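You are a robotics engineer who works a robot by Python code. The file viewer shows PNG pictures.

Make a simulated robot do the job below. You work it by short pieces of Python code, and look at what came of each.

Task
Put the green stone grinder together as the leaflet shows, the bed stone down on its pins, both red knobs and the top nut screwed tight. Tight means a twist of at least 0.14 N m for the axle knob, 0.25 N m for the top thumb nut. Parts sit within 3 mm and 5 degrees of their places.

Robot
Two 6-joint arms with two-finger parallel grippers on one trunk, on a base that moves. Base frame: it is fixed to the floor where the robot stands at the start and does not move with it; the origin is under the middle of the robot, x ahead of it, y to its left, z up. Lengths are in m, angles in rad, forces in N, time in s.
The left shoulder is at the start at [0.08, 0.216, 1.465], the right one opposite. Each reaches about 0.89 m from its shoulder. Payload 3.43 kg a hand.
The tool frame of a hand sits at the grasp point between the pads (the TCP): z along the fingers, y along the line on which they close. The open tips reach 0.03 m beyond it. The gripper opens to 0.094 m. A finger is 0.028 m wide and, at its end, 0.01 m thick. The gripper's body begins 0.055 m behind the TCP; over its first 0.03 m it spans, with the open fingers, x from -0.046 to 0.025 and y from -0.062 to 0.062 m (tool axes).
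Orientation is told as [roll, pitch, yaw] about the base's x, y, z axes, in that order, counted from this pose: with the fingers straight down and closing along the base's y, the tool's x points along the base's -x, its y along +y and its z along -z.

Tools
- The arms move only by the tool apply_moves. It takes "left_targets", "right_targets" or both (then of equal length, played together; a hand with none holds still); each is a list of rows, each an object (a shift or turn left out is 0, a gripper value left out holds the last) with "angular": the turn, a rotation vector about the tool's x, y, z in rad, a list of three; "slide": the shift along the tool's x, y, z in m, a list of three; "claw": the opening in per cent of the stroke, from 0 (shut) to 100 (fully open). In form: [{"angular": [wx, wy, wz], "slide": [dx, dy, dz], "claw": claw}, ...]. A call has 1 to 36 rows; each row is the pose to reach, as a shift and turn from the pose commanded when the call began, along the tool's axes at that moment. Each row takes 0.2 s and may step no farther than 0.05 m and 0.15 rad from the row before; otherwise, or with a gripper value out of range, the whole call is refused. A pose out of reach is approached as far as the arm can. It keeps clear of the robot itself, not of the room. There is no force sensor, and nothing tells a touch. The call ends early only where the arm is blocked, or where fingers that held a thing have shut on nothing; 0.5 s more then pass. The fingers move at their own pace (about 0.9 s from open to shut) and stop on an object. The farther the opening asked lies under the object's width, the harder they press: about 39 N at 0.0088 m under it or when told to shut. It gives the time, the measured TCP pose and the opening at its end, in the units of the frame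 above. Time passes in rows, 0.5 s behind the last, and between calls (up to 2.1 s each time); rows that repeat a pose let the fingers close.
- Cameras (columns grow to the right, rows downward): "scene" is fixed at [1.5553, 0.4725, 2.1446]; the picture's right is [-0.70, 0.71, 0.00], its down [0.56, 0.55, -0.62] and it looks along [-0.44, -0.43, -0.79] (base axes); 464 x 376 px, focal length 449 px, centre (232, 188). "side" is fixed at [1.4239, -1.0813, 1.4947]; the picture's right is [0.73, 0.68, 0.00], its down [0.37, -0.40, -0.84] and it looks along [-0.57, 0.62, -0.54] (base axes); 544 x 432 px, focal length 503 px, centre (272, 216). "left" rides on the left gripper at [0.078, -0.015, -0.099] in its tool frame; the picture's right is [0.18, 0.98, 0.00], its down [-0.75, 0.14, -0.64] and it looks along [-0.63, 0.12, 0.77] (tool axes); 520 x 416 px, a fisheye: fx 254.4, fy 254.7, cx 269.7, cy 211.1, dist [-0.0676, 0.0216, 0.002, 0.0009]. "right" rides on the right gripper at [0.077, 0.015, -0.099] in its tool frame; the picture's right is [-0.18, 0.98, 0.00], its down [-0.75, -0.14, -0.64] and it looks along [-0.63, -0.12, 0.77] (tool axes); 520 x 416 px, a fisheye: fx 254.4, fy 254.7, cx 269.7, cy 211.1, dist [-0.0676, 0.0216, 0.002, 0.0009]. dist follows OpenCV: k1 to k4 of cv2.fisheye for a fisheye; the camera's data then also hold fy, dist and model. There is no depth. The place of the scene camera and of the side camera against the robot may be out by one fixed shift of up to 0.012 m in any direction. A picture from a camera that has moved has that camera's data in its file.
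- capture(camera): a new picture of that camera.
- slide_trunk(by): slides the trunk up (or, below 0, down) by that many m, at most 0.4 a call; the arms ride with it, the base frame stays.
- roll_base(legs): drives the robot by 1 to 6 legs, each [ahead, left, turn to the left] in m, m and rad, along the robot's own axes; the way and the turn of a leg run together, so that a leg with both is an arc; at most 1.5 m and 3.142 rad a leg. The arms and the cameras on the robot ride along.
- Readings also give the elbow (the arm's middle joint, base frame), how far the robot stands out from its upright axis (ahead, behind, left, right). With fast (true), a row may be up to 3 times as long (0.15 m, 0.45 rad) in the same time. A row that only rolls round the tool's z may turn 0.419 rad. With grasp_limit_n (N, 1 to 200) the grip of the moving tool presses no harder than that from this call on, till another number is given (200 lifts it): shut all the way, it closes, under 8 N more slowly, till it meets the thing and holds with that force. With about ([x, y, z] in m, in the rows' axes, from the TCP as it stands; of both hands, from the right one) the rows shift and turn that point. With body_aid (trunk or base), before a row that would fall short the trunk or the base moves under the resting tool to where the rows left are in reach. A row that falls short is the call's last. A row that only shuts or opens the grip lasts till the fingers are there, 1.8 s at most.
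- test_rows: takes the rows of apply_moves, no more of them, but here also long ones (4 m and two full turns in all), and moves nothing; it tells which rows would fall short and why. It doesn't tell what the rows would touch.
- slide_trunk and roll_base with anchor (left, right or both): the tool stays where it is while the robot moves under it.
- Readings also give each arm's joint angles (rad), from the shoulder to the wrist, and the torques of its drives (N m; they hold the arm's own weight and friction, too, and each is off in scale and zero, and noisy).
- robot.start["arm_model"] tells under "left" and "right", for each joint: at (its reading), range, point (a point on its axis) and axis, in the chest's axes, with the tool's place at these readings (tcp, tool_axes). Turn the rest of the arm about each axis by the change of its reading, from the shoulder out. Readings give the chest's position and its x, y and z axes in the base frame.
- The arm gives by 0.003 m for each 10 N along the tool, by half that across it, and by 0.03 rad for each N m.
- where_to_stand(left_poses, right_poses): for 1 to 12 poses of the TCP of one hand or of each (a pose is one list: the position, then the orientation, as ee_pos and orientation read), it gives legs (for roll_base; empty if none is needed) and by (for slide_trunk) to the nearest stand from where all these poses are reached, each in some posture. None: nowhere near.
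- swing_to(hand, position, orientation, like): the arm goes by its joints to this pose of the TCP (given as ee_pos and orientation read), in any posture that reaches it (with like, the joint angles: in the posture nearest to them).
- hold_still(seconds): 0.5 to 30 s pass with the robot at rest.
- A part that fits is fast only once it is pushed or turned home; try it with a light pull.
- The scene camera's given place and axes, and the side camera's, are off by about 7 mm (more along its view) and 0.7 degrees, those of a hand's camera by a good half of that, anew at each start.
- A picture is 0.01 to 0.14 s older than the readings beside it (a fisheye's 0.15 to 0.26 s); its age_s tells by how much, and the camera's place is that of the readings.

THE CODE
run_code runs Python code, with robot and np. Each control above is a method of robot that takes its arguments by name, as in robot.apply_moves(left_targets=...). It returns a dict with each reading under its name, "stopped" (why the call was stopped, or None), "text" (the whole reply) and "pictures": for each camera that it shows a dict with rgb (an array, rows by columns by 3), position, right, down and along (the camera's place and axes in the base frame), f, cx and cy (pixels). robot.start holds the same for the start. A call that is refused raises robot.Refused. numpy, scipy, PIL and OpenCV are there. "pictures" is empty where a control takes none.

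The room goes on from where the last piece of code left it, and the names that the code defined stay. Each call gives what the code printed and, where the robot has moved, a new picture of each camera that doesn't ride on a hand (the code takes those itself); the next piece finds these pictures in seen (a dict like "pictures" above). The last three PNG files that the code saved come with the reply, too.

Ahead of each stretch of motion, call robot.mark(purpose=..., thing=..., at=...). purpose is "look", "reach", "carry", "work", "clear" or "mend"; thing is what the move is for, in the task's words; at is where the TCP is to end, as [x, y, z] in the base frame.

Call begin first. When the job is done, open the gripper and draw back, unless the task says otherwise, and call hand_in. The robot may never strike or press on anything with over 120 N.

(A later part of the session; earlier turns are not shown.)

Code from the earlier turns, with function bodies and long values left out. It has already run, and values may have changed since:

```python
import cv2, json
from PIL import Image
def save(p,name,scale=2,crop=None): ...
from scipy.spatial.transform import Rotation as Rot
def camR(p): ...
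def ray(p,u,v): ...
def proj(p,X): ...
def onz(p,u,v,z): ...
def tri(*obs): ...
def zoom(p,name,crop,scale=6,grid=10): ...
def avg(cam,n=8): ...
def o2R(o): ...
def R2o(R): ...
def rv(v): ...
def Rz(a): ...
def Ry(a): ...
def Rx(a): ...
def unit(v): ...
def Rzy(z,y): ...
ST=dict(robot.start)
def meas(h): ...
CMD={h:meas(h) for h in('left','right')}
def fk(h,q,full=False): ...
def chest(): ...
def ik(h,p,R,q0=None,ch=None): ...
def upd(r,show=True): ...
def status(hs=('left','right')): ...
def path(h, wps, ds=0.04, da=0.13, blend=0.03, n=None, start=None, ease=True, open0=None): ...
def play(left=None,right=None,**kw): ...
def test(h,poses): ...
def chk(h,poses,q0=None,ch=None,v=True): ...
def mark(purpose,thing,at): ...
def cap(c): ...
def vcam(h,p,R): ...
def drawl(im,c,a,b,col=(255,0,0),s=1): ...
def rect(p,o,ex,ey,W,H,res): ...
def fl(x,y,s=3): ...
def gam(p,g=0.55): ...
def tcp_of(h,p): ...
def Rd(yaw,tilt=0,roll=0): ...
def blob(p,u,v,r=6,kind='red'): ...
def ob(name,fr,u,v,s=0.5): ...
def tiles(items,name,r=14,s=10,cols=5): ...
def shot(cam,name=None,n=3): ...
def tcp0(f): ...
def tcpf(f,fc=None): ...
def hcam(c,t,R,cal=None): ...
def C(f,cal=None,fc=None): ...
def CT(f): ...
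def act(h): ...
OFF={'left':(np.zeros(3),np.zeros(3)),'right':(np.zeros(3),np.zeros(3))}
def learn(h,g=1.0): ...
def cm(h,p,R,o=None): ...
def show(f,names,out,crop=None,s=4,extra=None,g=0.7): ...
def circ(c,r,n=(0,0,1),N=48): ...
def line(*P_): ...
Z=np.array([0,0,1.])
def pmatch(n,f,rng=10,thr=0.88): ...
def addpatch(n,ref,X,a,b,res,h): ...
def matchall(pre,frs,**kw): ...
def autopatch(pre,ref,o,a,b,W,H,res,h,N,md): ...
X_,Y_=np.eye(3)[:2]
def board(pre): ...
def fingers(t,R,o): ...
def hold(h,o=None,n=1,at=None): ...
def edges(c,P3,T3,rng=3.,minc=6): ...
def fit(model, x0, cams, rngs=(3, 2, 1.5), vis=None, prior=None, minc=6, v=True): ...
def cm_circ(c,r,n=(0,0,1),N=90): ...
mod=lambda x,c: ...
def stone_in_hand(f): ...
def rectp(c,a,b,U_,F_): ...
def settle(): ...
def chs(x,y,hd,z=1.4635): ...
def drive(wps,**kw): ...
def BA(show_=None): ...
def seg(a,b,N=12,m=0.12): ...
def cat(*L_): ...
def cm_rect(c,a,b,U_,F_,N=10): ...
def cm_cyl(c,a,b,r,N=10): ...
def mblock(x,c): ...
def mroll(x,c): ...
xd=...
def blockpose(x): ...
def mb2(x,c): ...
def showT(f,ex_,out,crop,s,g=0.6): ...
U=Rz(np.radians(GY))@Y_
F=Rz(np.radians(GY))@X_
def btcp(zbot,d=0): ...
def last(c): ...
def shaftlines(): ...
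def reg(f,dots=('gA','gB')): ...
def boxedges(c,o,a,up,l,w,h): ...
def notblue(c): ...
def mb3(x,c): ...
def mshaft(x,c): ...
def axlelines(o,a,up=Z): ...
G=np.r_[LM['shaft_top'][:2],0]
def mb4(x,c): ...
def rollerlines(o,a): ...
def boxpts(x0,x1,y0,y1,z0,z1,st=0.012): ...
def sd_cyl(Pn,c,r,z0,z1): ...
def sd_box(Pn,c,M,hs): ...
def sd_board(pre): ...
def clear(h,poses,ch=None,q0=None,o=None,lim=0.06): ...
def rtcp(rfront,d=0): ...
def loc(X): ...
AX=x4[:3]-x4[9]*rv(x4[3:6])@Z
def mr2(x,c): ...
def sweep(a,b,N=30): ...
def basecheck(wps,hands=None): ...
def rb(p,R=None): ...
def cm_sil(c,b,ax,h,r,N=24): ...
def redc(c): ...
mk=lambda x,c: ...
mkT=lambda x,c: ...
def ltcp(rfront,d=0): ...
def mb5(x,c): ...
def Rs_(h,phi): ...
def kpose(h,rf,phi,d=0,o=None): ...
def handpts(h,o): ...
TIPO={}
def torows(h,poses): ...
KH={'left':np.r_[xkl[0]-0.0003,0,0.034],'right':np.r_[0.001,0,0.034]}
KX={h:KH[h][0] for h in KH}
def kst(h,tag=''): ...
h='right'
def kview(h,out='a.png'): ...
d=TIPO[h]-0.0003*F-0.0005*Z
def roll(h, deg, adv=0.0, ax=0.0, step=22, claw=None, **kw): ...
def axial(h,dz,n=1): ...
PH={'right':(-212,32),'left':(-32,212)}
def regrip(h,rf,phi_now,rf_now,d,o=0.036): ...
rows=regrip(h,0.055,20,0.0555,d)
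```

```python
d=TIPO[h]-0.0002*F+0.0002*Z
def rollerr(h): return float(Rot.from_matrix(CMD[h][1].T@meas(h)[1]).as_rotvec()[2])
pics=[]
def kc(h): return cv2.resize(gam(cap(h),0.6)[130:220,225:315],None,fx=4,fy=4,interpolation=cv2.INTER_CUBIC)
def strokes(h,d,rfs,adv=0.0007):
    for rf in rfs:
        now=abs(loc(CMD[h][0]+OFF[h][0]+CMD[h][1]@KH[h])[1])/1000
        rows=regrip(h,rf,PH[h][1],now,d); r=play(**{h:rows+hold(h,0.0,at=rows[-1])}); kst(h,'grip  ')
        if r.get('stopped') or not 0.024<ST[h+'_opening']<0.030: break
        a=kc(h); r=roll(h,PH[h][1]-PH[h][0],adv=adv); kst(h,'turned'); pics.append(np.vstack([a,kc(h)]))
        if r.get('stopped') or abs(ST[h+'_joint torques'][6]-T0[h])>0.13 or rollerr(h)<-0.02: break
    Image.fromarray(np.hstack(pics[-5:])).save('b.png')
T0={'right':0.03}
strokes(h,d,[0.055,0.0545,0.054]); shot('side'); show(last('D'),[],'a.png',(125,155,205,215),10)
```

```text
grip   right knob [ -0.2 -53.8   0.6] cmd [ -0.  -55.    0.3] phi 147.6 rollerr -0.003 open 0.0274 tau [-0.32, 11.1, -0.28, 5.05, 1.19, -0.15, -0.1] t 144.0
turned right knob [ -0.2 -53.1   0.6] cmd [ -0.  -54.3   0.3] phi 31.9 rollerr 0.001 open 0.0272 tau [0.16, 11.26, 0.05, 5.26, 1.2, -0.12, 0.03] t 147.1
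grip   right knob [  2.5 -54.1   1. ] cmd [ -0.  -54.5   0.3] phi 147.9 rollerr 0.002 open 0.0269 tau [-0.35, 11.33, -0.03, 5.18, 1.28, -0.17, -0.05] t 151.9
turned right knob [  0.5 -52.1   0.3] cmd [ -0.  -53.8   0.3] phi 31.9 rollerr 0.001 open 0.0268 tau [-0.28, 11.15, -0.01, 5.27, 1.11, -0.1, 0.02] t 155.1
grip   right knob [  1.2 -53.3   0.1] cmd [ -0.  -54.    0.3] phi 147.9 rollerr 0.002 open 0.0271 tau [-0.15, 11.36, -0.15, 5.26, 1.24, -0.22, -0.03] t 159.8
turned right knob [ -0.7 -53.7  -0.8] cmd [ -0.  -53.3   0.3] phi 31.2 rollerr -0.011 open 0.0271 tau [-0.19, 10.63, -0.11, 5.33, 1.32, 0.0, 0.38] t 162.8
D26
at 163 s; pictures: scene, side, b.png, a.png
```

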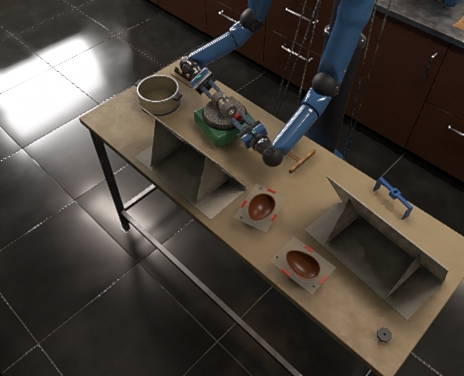

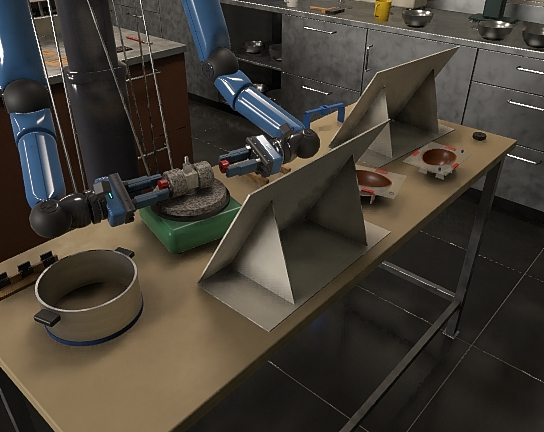

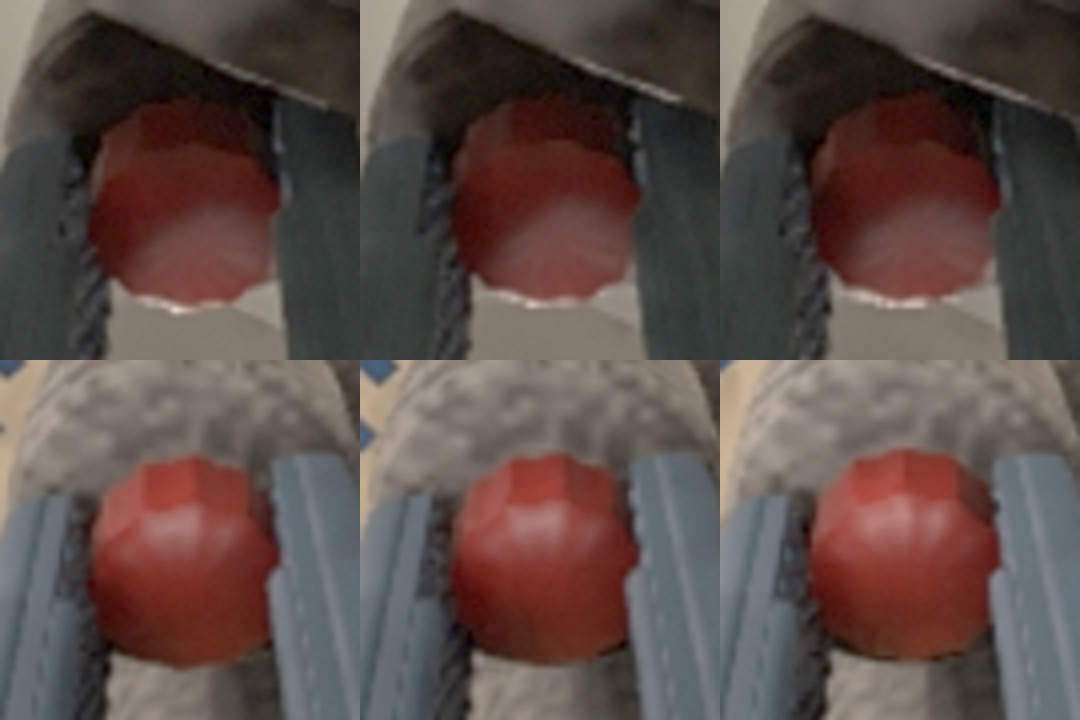

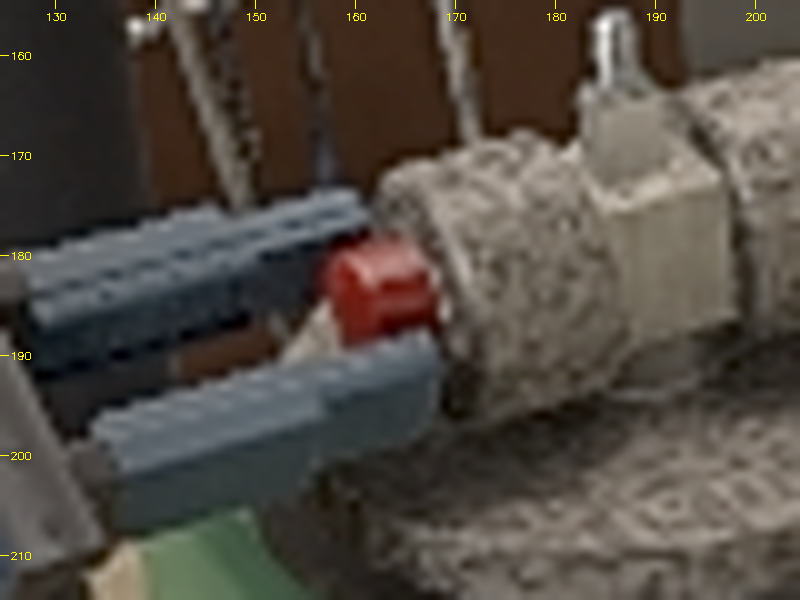

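```python
settle(); kst(h); shot('right'); shot('side'); shot('scene')
mk2=lambda x,c:cm_sil(c,AX+c['s']*x[0]*U+x[1]*F+x[2]*Z,c['s']*U,0.0137,0.014)
DC=np.array([xd[0],xd[1],0]); 
hl=tri((C('D0'),124.5,250.5),(C('L20'),210,23),(C('L8'),49.5,156)); hr=tri((C('D0'),46.5,315.5),(C('R10'),183.5,62.5)); print(hl,hr)
HY=np.degrees(np.arctan2(*(hl[0]-hr[0])[[1,0]])); print('handle dir',HY,(hl[0]+hr[0])/2)
TH=70; er=Rz(np.radians(TH))@X_; td=DC+0.0837*er+0.925*Z; Rdr=Rd(TH-90)
p,R=CMD[h]; pr=[(p,R@Rz(-0.012),0.04)]
pr+=path(h,[(p-0.045*U+0.004*Z,Rs_(h,22)),([0.65,-0.69,1.02],Rd(65,45,110),0.04),(td+0.065*Z,Rdr,0.03)],start=pr[0][:2],open0=0.04,da=0.145,blend=0.025); clear(h,pr+[(td,Rdr)]); print(test(h,pr+[(td,Rdr)]))
```

```text
right knob [ -0.7 -53.7  -0.8] cmd [ -0.  -53.3   0.3] phi 31.2 rollerr -0.011 open 0.0267 tau [-0.14, 11.19, -0.15, 5.02, 1.25, -0.06, 0.27] t 163.3
R38 tcp [ 0.6053 -0.5746  0.9732] o [-1.5667  1.0262  2.9211] err mm [-1.9  2.8  0.5] rot [-0.0032 -0.0106  0.0053]
D27
S6
(array([ 0.6837, -0.7011,  0.919 ]), [0.000907712743933013, 0.003707376845944759, 0.0038821362315434077]) (array([ 0.7446, -0.8889,  0.92  ]), [2.9842348232143737e-05, 2.984234823213712e-05])
handle dir 107.96279822984852 [ 0.7142 -0.795   0.9195]
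right 22 maxerr 0.0 qmin [-0.05  0.21  0.    0.87 -0.   -1.9   0.16] qmax [ 0.29  0.62  0.    1.56  1.5  -1.49  1.76] qend [-0.05  0.62  0.    0.87 -0.   -1.49  0.16] maxstep 0.24
  clearances {'table': (0.042, 'fin', 21), 'drum': (-0.027, 'fin', 21), 'green': (0.022, 'fin', 0), 'platter': (0.014, 'fin', 0), 'stone': (0.001, 'fin', 0), 'shaft': (0.051, 'fin', 0), 'rollers': (0.009, 'fin', 0)}
every row is in reach
at 163 s; pictures: scene, side
```

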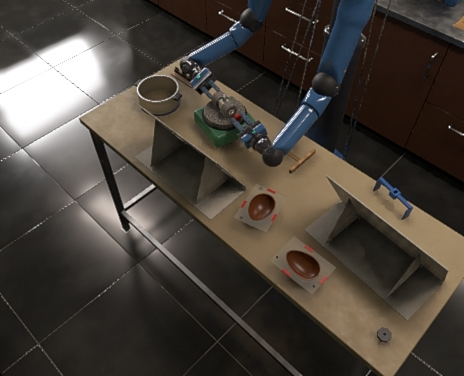

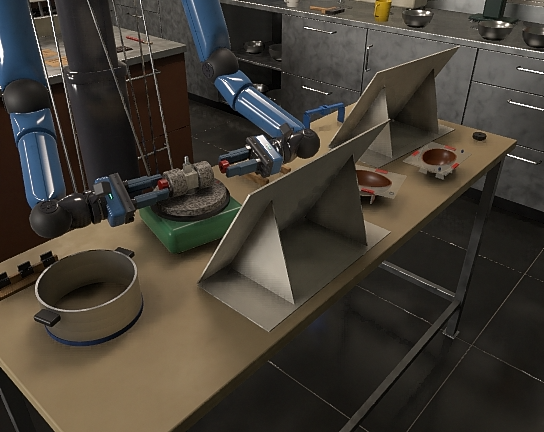

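```python
pr=[(p,R,0.036)]
pr+=path(h,[(p-0.045*U+0.004*Z,Rs_(h,20),0.036),([0.65,-0.69,1.02],Rd(65,45,110),0.036),(td+0.065*Z,Rdr,0.03)],start=pr[0][:2],open0=0.036,da=0.145,blend=0.025); clear(h,pr)
mark('clear','red knob',pr[-1][0]); play(right=pr)
h='left'; d=TIPO[h]+0.0002*Z
pl_=[kpose(h,r_,ph,d+z*Z) for r_,ph,z in[(0.082,-24,.0022),(0.074,-29,.001),(0.067,-32,0),(0.0625,-32,0),(0.059,-32,0),(0.056,-32,0),(0.0545,-32,0)]]
mark('work','second red knob',pl_[-1][0]); play(left=pl_); settle(); kst(h); shot('left'); shot('right'); shot('side'); kview(h)
show(last('R'),[],'b.png',None,3,[circ(xd[:3],xd[3])]); show(last('D'),[],'c.png',(140,155,200,205),12,[circ(AX-0.0505*U,0.014,U),circ(AX-0.0642*U,0.014,U)])
```

```text
right 21 maxerr 0.0 qmin [-0.05  0.21  0.    0.98 -0.   -1.9   0.16] qmax [ 0.29  0.6   0.    1.56  1.5  -1.71  1.77] qend [-0.05  0.6   0.    1.11 -0.   -1.71  0.16] maxstep 0.15
  clearances {'drum': (0.024, 'body', 2), 'green': (0.022, 'fin', 0), 'platter': (0.014, 'fin', 0), 'stone': (0.002, 'fin', 0), 'shaft': (0.051, 'fin', 0), 'rollers': (0.009, 'fin', 0)}
 left knob [ 2.6 55.3  0.3] cmd [ 0.4 54.5  0.3] phi -32.0 rollerr 0.001 open 0.0269 tau [-2.11, 11.09, -1.06, 6.76, 1.33, -0.26, 0.01] t 170.9
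L26 tcp [ 0.6488 -0.4045  0.9748] o [1.5802 1.016  2.9197] err mm [0.4 0.9 1.5] rot [-0.0057 -0.0027 -0.0035]
R39 tcp [ 0.7438 -0.7161  0.992 ] o [-0.0016 -0.0037 -0.347 ] err mm [-0.9  2.8  2. ] rot [-0.0027 -0.0029  0.0021]
D28
at 171 s; pictures: scene, side, a.png, b.png, c.png
```

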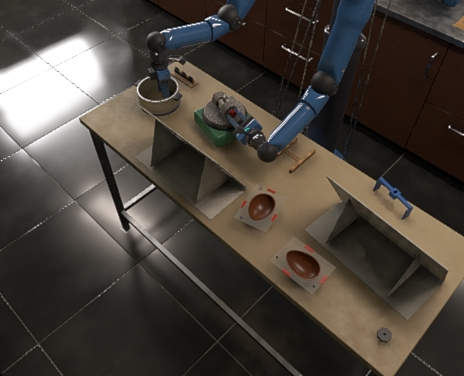

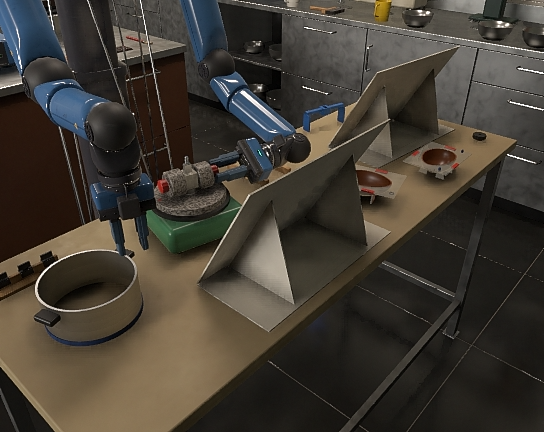

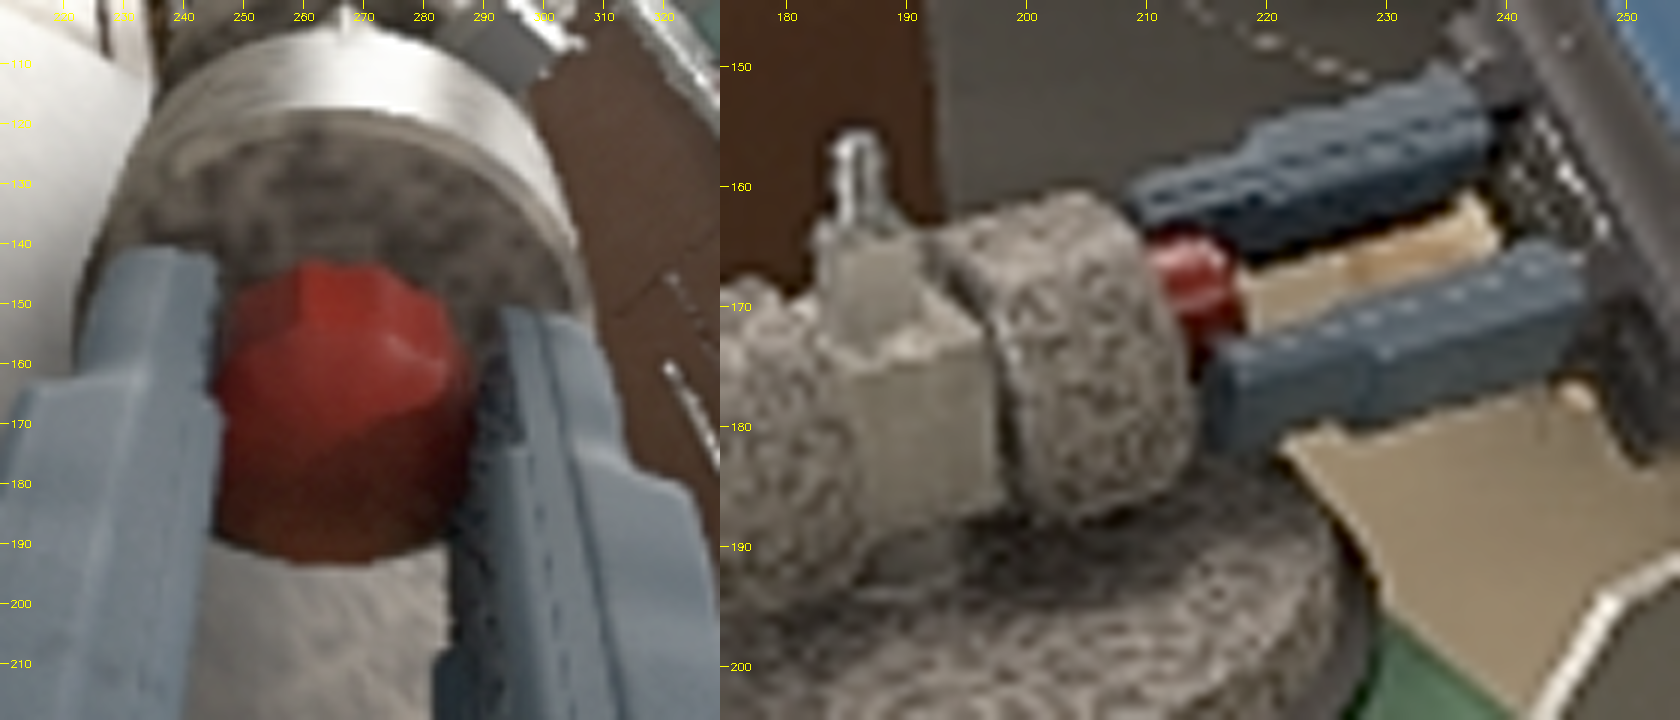

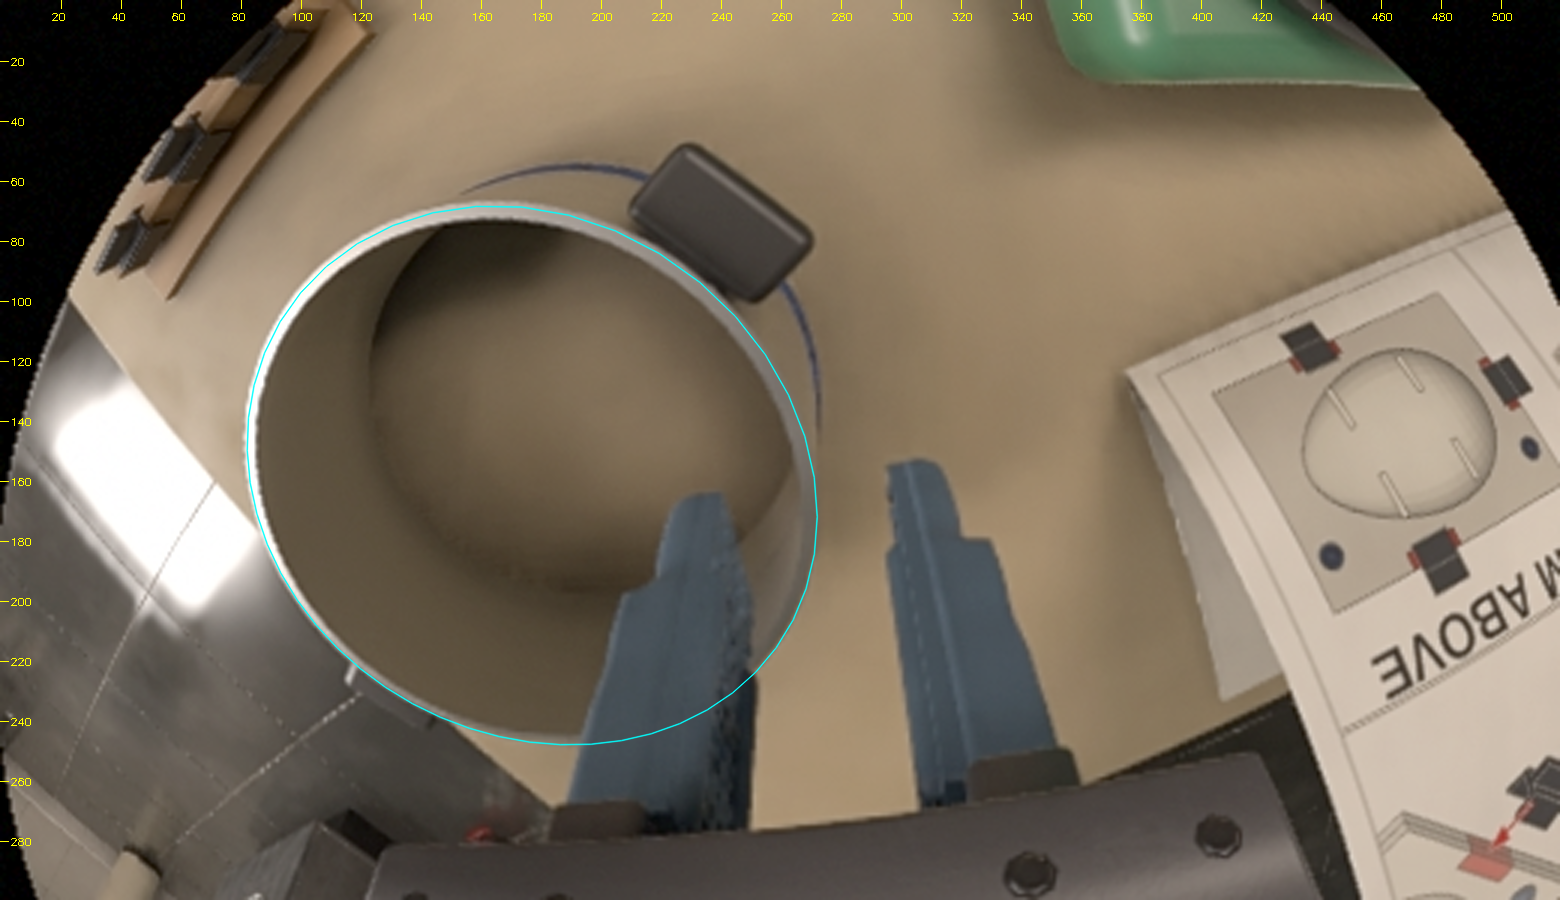

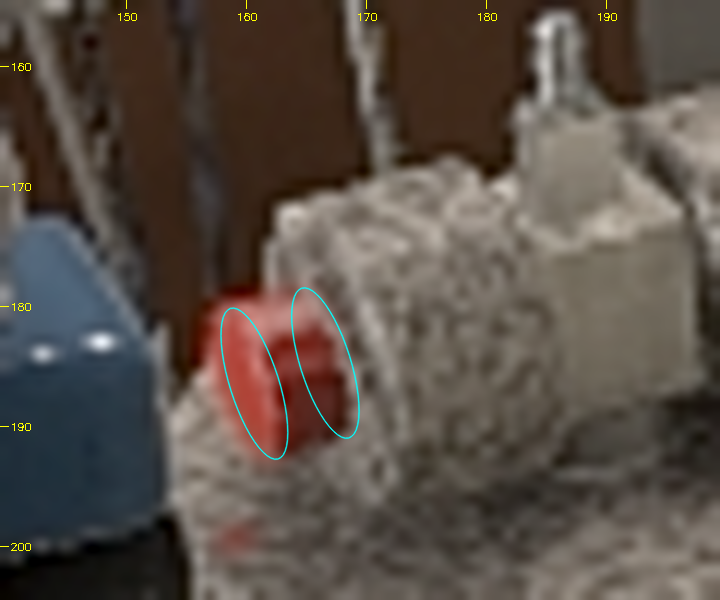

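```python
d=TIPO[h]+0.0002*Z-0.001*F; KX[h]=0; KH[h][0]=0
p0=kpose(h,0.0532,-32,d,0.0)
play(left=[p0]+[kpose(h,0.0532,ph,d) for ph in np.linspace(-32,212,14)[1:]],grasp_limit_n=18); kst(h,'turned')
axial(h,-0.0055,2); settle(); kst(h,'pulled'); shot('left'); shot('side'); kview(h)
```

```text
turned left knob [ 0.1 55.4  0. ] cmd [-0.6 53.2  0.3] phi -148.2 rollerr -0.003 open 0.0272 tau [-2.4, 10.86, -1.1, 5.96, 1.52, -0.67, 0.01] t 174.0
pulled left knob [ 0.3 55.9 -0.3] cmd [-0.6 58.7  0.3] phi -147.8 rollerr 0.003 open 0.0272 tau [1.36, 10.93, -1.4, 6.93, 1.0, -0.4, 0.05] t 175.3
L27 tcp [ 0.6473 -0.4043  0.9742] o [ 1.579  -1.0089  2.9074] err mm [-1.  -3.3  1. ] rot [-0.005  -0.0025 -0.0008]
D29
at 175 s; pictures: scene, side, a.png
```

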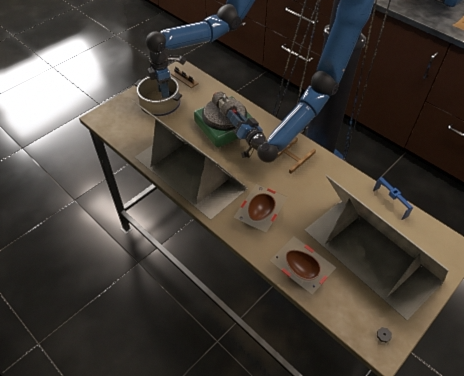

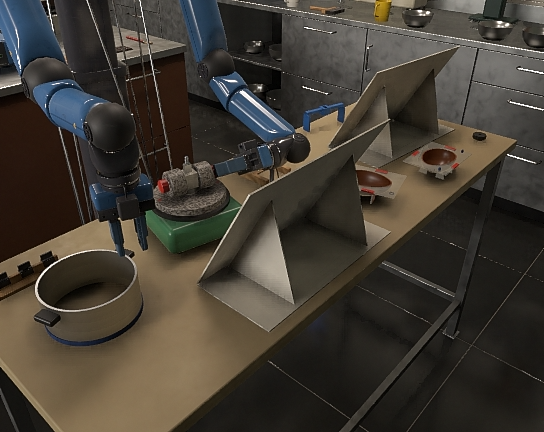

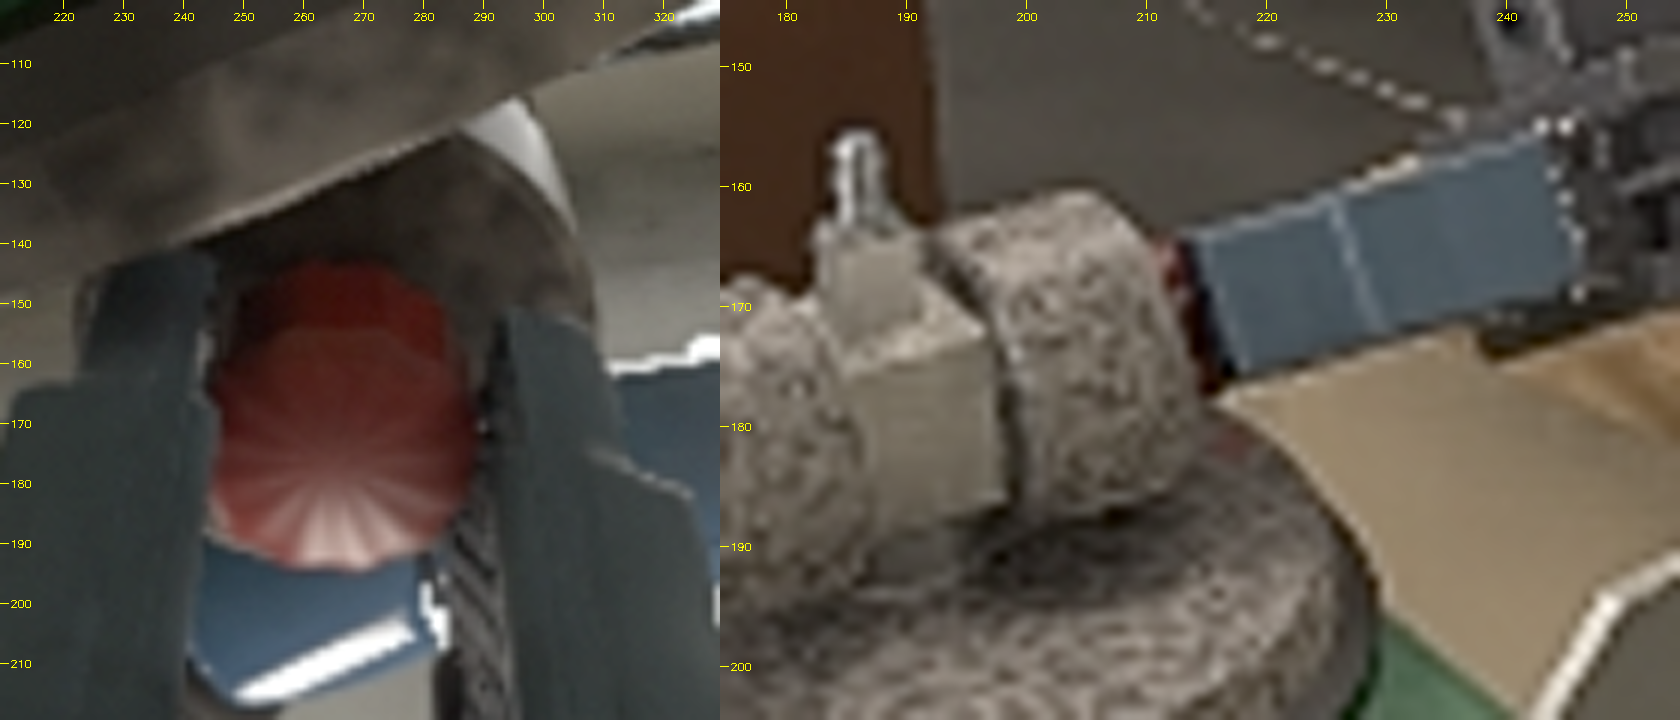

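```python
T0['left']=0.05; pics=[]
def strokes(h,d,rfs,adv=0.0007,now=None):
    for rf in rfs:
        now=now or abs(loc(CMD[h][0]+OFF[h][0]+CMD[h][1]@KH[h])[1])/1000
        rows=regrip(h,rf,PH[h][1],now,d); now=None; r=play(**{h:rows+hold(h,0.0,at=rows[-1])}); kst(h,'grip  ')
        if r.get('stopped') or not 0.024<ST[h+'_opening']<0.030: break
        a=kc(h); r=roll(h,PH[h][1]-PH[h][0],adv=adv); kst(h,'turned'); pics.append(np.vstack([a,kc(h)]))
        if r.get('stopped') or abs(ST[h+'_joint torques'][6]-T0[h])>0.13 or rollerr(h)<-0.02: break
    Image.fromarray(np.hstack(pics[-5:])).save('b.png')
d=TIPO[h]+0.0002*Z-0.0007*F
strokes(h,d,[0.0555,0.055,0.054,0.0535,0.0535],now=0.055); shot('side'); show(last('D'),[],'a.png',(175,145,255,205),10)
```

```text
grip   left knob [ 1.3 55.4  0.5] cmd [-0.3 55.5  0.3] phi -32.0 rollerr -0.0 open 0.0269 tau [-1.81, 11.5, -0.84, 7.05, 1.45, -0.38, 0.09] t 180.4
turned left knob [ 0.6 54.1  1.2] cmd [-0.3 54.8  0.3] phi -148.0 rollerr 0.0 open 0.0268 tau [-1.78, 10.18, -0.76, 6.06, 0.69, -0.02, 0.06] t 183.5
grip   left knob [ 0.2 54.4  1. ] cmd [-0.3 55.   0.3] phi -32.0 rollerr 0.001 open 0.0268 tau [-2.09, 11.13, -1.04, 6.54, 0.96, -0.45, -0.03] t 188.4
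turned left knob [ 1.7 54.2 -0.3] cmd [-0.3 54.3  0.3] phi -147.9 rollerr 0.001 open 0.0267 tau [-1.71, 11.11, -0.88, 6.72, 0.95, -0.66, 0.03] t 191.5
grip   left knob [ 1.5 54.   0.1] cmd [-0.3 54.   0.3] phi -32.1 rollerr -0.001 open 0.0272 tau [-1.81, 10.93, -0.97, 6.28, 1.08, -0.19, 0.09] t 196.5
turned left knob [ 0.2 54.1  0. ] cmd [-0.3 53.3  0.3] phi -148.0 rollerr -0.001 open 0.0272 tau [-1.0, 10.1, -1.18, 5.91, 1.11, -0.54, 0.05] t 199.7
grip   left knob [ 0.6 54.5  0. ] cmd [-0.3 53.5  0.3] phi -32.1 rollerr -0.002 open 0.027 tau [-1.94, 10.87, -1.18, 6.0, 0.94, -0.42, 0.11] t 204.4
turned left knob [ 0.2 53.1  1.3] cmd [-0.3 52.8  0.3] phi -148.6 rollerr -0.011 open 0.027 tau [-2.09, 10.88, -0.85, 6.65, 1.12, -0.39, -0.16] t 207.6
D30
at 208 s; pictures: scene, side, b.png, a.png
```

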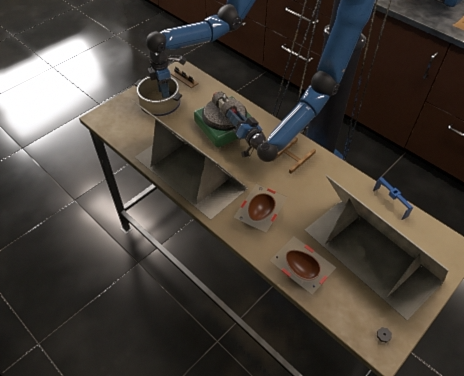

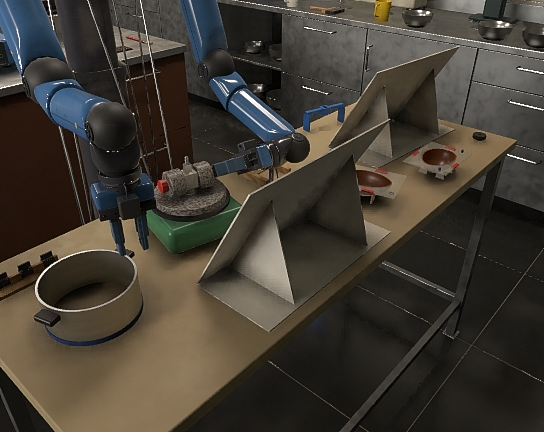

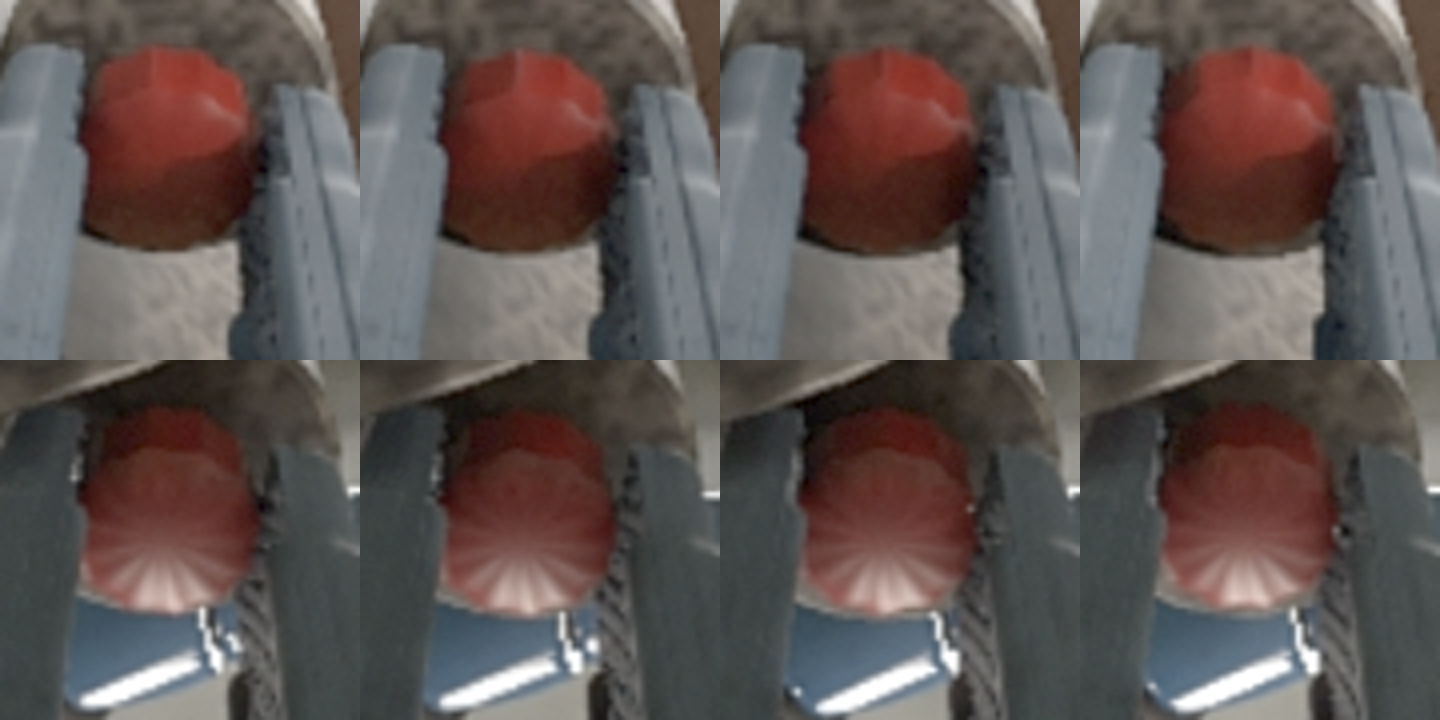

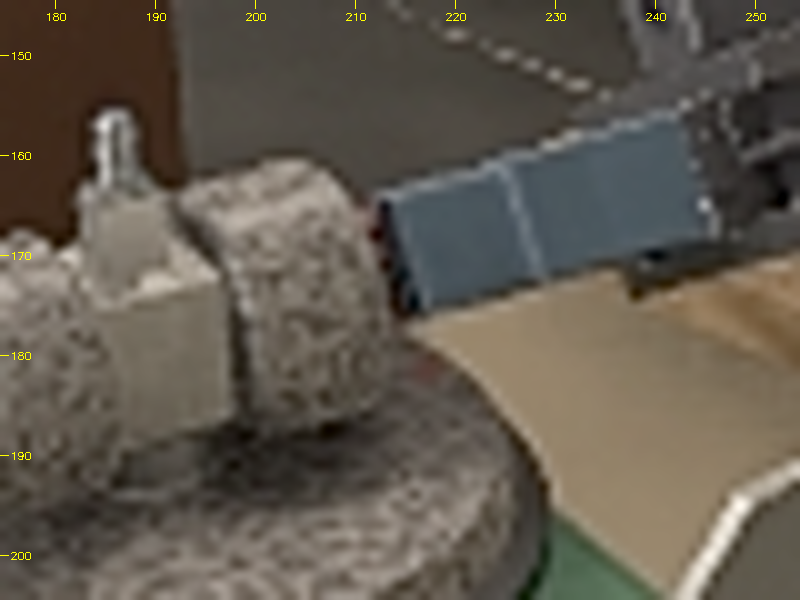

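```python
for i in range(2): settle(); kst(h)
f=last('R'); matchall('egp',[f]); ob('eg_br',f,374.5,123.5,0.7); BA()
xd=fit(lambda x,c:cat(cm_circ(x[:3],x[3]),cm_circ(x[:3],x[4])),xd,[C('R10'),C('D7'),C(f)],rngs=(2,1.2)); DC=np.r_[xd[:2],0]
def mh(x,c):
    a=Rz(x[0])@X_; b=Rz(x[0])@Y_; o=DC+x[1]*Z; L_=[]
    for s in c['sd']: L_+=[seg(o+s*x[2]*a-0.013*b,o+s*x[2]*a+0.013*b),seg(o+s*0.089*a+x[3]*b,o+s*0.104*a+x[3]*b),seg(o+s*0.089*a-x[3]*b,o+s*0.104*a-x[3]*b)]
    return cat(*L_)
xhd=fit(mh,[np.radians(107.5),0.92,0.108,0.018],[dict(C(f),sd=[1]),dict(C('R10'),sd=[-1])],rngs=(3,2,1.2),prior=[.05,.001,.003,.003]); HY=np.degrees(xhd[0]); print(HY)
def drumlines(o,M):
    a,b,u=M.T
    return [circ(o,xd[3],u),circ(o-0.077*u,xd[3],u),rectp(o-0.008*u+0.097*a,0.022,0.036,a,b),rectp(o-0.008*u-0.097*a,0.022,0.036,a,b)]
show(f,[],'a.png',(60,30,300,260),4,drumlines(xd[:3],Rz(xhd[0])))
```

```text
left knob [ 0.2 53.1  1.3] cmd [-0.3 52.8  0.3] phi -148.6 rollerr -0.011 open 0.0269 tau [-1.6, 10.71, -1.35, 6.44, 1.03, -0.27, -0.12] t 208.1
 left knob [ 0.2 53.1  1.3] cmd [-0.3 52.8  0.3] phi -148.6 rollerr -0.011 open 0.0269 tau [-2.3, 10.64, -1.02, 5.95, 1.11, -0.33, -0.14] t 208.6
egp R39 8; 
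cost 97.6 n 1602
L [ 2.5  5.5 -5.1 -0.5  0.4  0.5] +- [0.2 0.3 0.3 0.6 0.7 0.7]
R [-2.  -3.4  0.3 -2.4  6.5 -1.4] +- [0.1 0.3 0.3 0.7 0.7 0.6]
fit [ 0.7154 -0.7973  0.9279  0.0859  0.0819] [(93, 0.14), (167, 0.19), (150, 0.15)]
fit [1.883  0.9182 0.1081 0.0198] [(36, 0.1), (36, 0.1)]
107.89049738527129
at 209 s; pictures: scene, side, a.png
```

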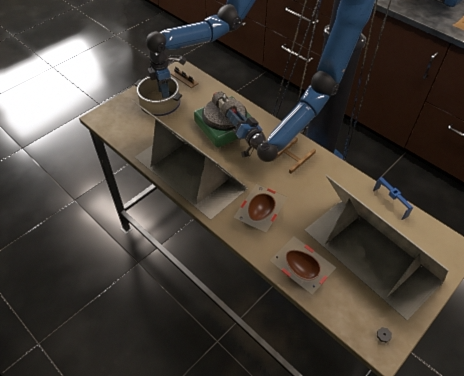

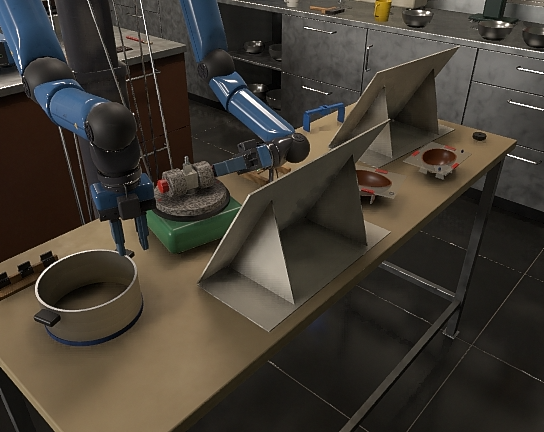

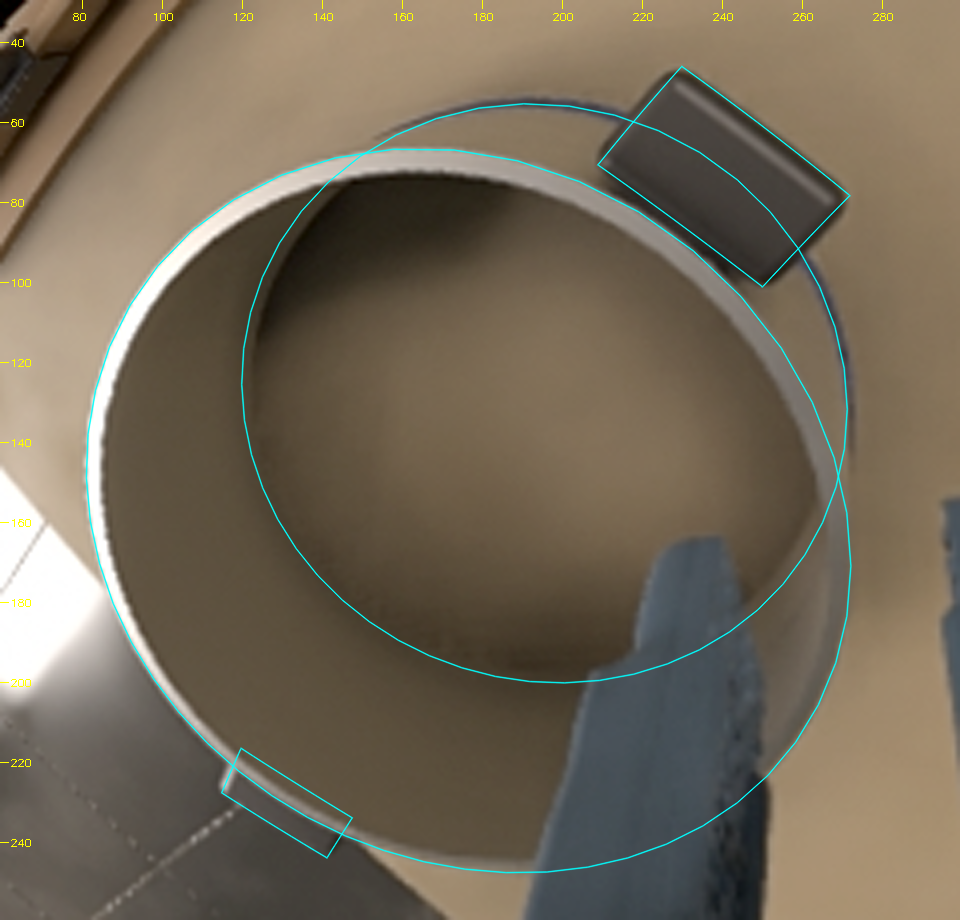

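```python
p,R=CMD[h]
play(left=[(p,R,0.0),(p,R@Rz(0.06),0.0),(p,R@Rz(0.12),0.0)],grasp_limit_n=25); kst(h); settle(); kst(h)
```

```text
left knob [ 0.7 52.9  1.2] cmd [-0.3 52.8  0.3] phi -141.8 rollerr -0.012 open 0.027 tau [-1.36, 11.48, -1.03, 6.35, 0.9, -0.46, -0.3] t 209.4
 left knob [ 0.8 53.   1.2] cmd [-0.3 52.8  0.3] phi -141.8 rollerr -0.012 open 0.0269 tau [-1.79, 10.87, -1.13, 6.68, 1.1, -0.3, -0.27] t 209.9
at 210 s; pictures: scene, side
```

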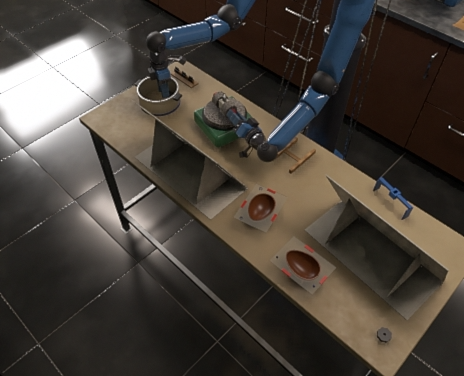

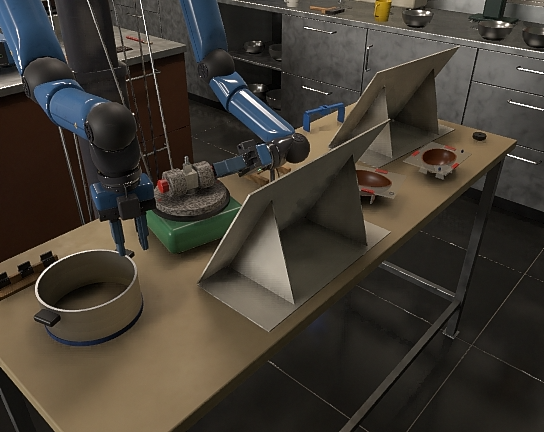

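```python
p,R=CMD['left']
pl_=[(p,R,0.034)]; pl_+=path('left',[(p+0.045*U+0.005*Z,Rs_('left',205),0.04),(G+0.21*U-0.07*F+1.04*Z,Rd(-76,50),0.07)],start=pl_[0][:2],open0=0.034,blend=0.025); clear('left',pl_); tt=test('left',pl_); print(tt)
mark('clear','second red knob',pl_[-1][0]); play(left=pl_,grasp_limit_n=200)
learn('right'); er=Rz(np.radians(TH))@X_; td=DC+0.0839*er+0.921*Z
pr=path('right',[cm('right',td,Rdr,0.022)],ds=0.028); chk('right',pr)
mark('reach','drum',td); play(right=pr+hold('right',0.0,at=pr[-1]),grasp_limit_n=200); status('right'); shot('right'); shot('left'); shot('side'); Rdr0=last('R')
def mdr(x,c):
    u=rv([x[3],x[4],0])@c['up']; return cat(cm_circ(x[:3],xd[3],u,120),cm_circ(x[:3],xd[4],u,120))
t,R=tcpf(Rdr0); c=dict(CT(Rdr0),up=-Z); xdh=fit(mdr,np.r_[R.T@(xd[:3]-t),0,0],[c],vis=[notblue(c)],rngs=(3,2,1.2)); print(R.T@(xd[:3]-t),R.T@Z)
show(Rdr0,[],'a.png',None,2.5 and 3,drumlines(xd[:3],Rz(xhd[0]))); show(last('L'),[],'b.png',(110,0,360,180),5,[circ(AX+0.0505*U,0.014,U),circ(AX+0.0642*U,0.014,U)])
```

```text
left 12 maxerr 0.0 qmin [ 0.21 -0.2   0.    1.01  0.91 -1.84 -2.6 ] qmax [ 0.53  0.22  0.    2.1   1.5  -1.76 -1.34] qend [ 0.53 -0.2   0.    2.1   0.91 -1.82 -1.34] maxstep 0.18
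  clearances {'table': (0.026, 'body', 1), 'green': (0.021, 'fin', 0), 'platter': (0.013, 'fin', 0), 'stone': (0.001, 'fin', 0), 'shaft': (0.047, 'fin', 0), 'mould1': (0.03, 'fore', 2), 'rollers': (0.006, 'fin', 0), 'batten': (0.04, 'body', 4)}
every row is in reach
off right [-0.2  2.8  2. ] [-0.0019 -0.0017  0.0019]
right 4 maxerr 0.0 qmin [-0.05  0.6   0.    0.85  0.   -1.68  0.16] qmax [-0.05  0.62  0.    1.08  0.   -1.47  0.16] qend [-0.05  0.62  0.    0.85  0.   -1.47  0.16] maxstep 0.1
right p [ 0.744  -0.7192  0.9206] o [-0.002, 0.0, -0.351] open 0.007 | err mm [-0.4  2.1  1.6] rot [-0.004 -0.001 -0.   ]
   q [-0.052, 0.62, 0.0, 0.864, -0.002, -1.484, 0.168] tau [-0.41, 17.8, -0.19, 6.64, -0.02, 0.1, -0.1]
t 215.6 base [0.1718, -0.3921, -0.235] chest [0.1733, -0.3891, 1.4647]
R40 tcp [ 0.7432 -0.7199  0.9224] o [-0.0016 -0.0007 -0.3501] err mm [-1.1  1.4  3.4] rot [-0.0037 -0.0017  0.0009]
L28 tcp [ 0.6045 -0.2679  1.0417] o [-0.0022 -0.8752 -1.3219] err mm [-0.5  1.3  1.7] rot [-0.0028  0.0008  0.0028]
D31
fit [ 0.0004 -0.0836 -0.0059  0.0004 -0.0006] [(157, 0.13)]
[-0.0003 -0.0827 -0.0063] [-0.0003 -0.0018 -1.    ]
at 216 s; pictures: scene, side, a.png, b.png
```

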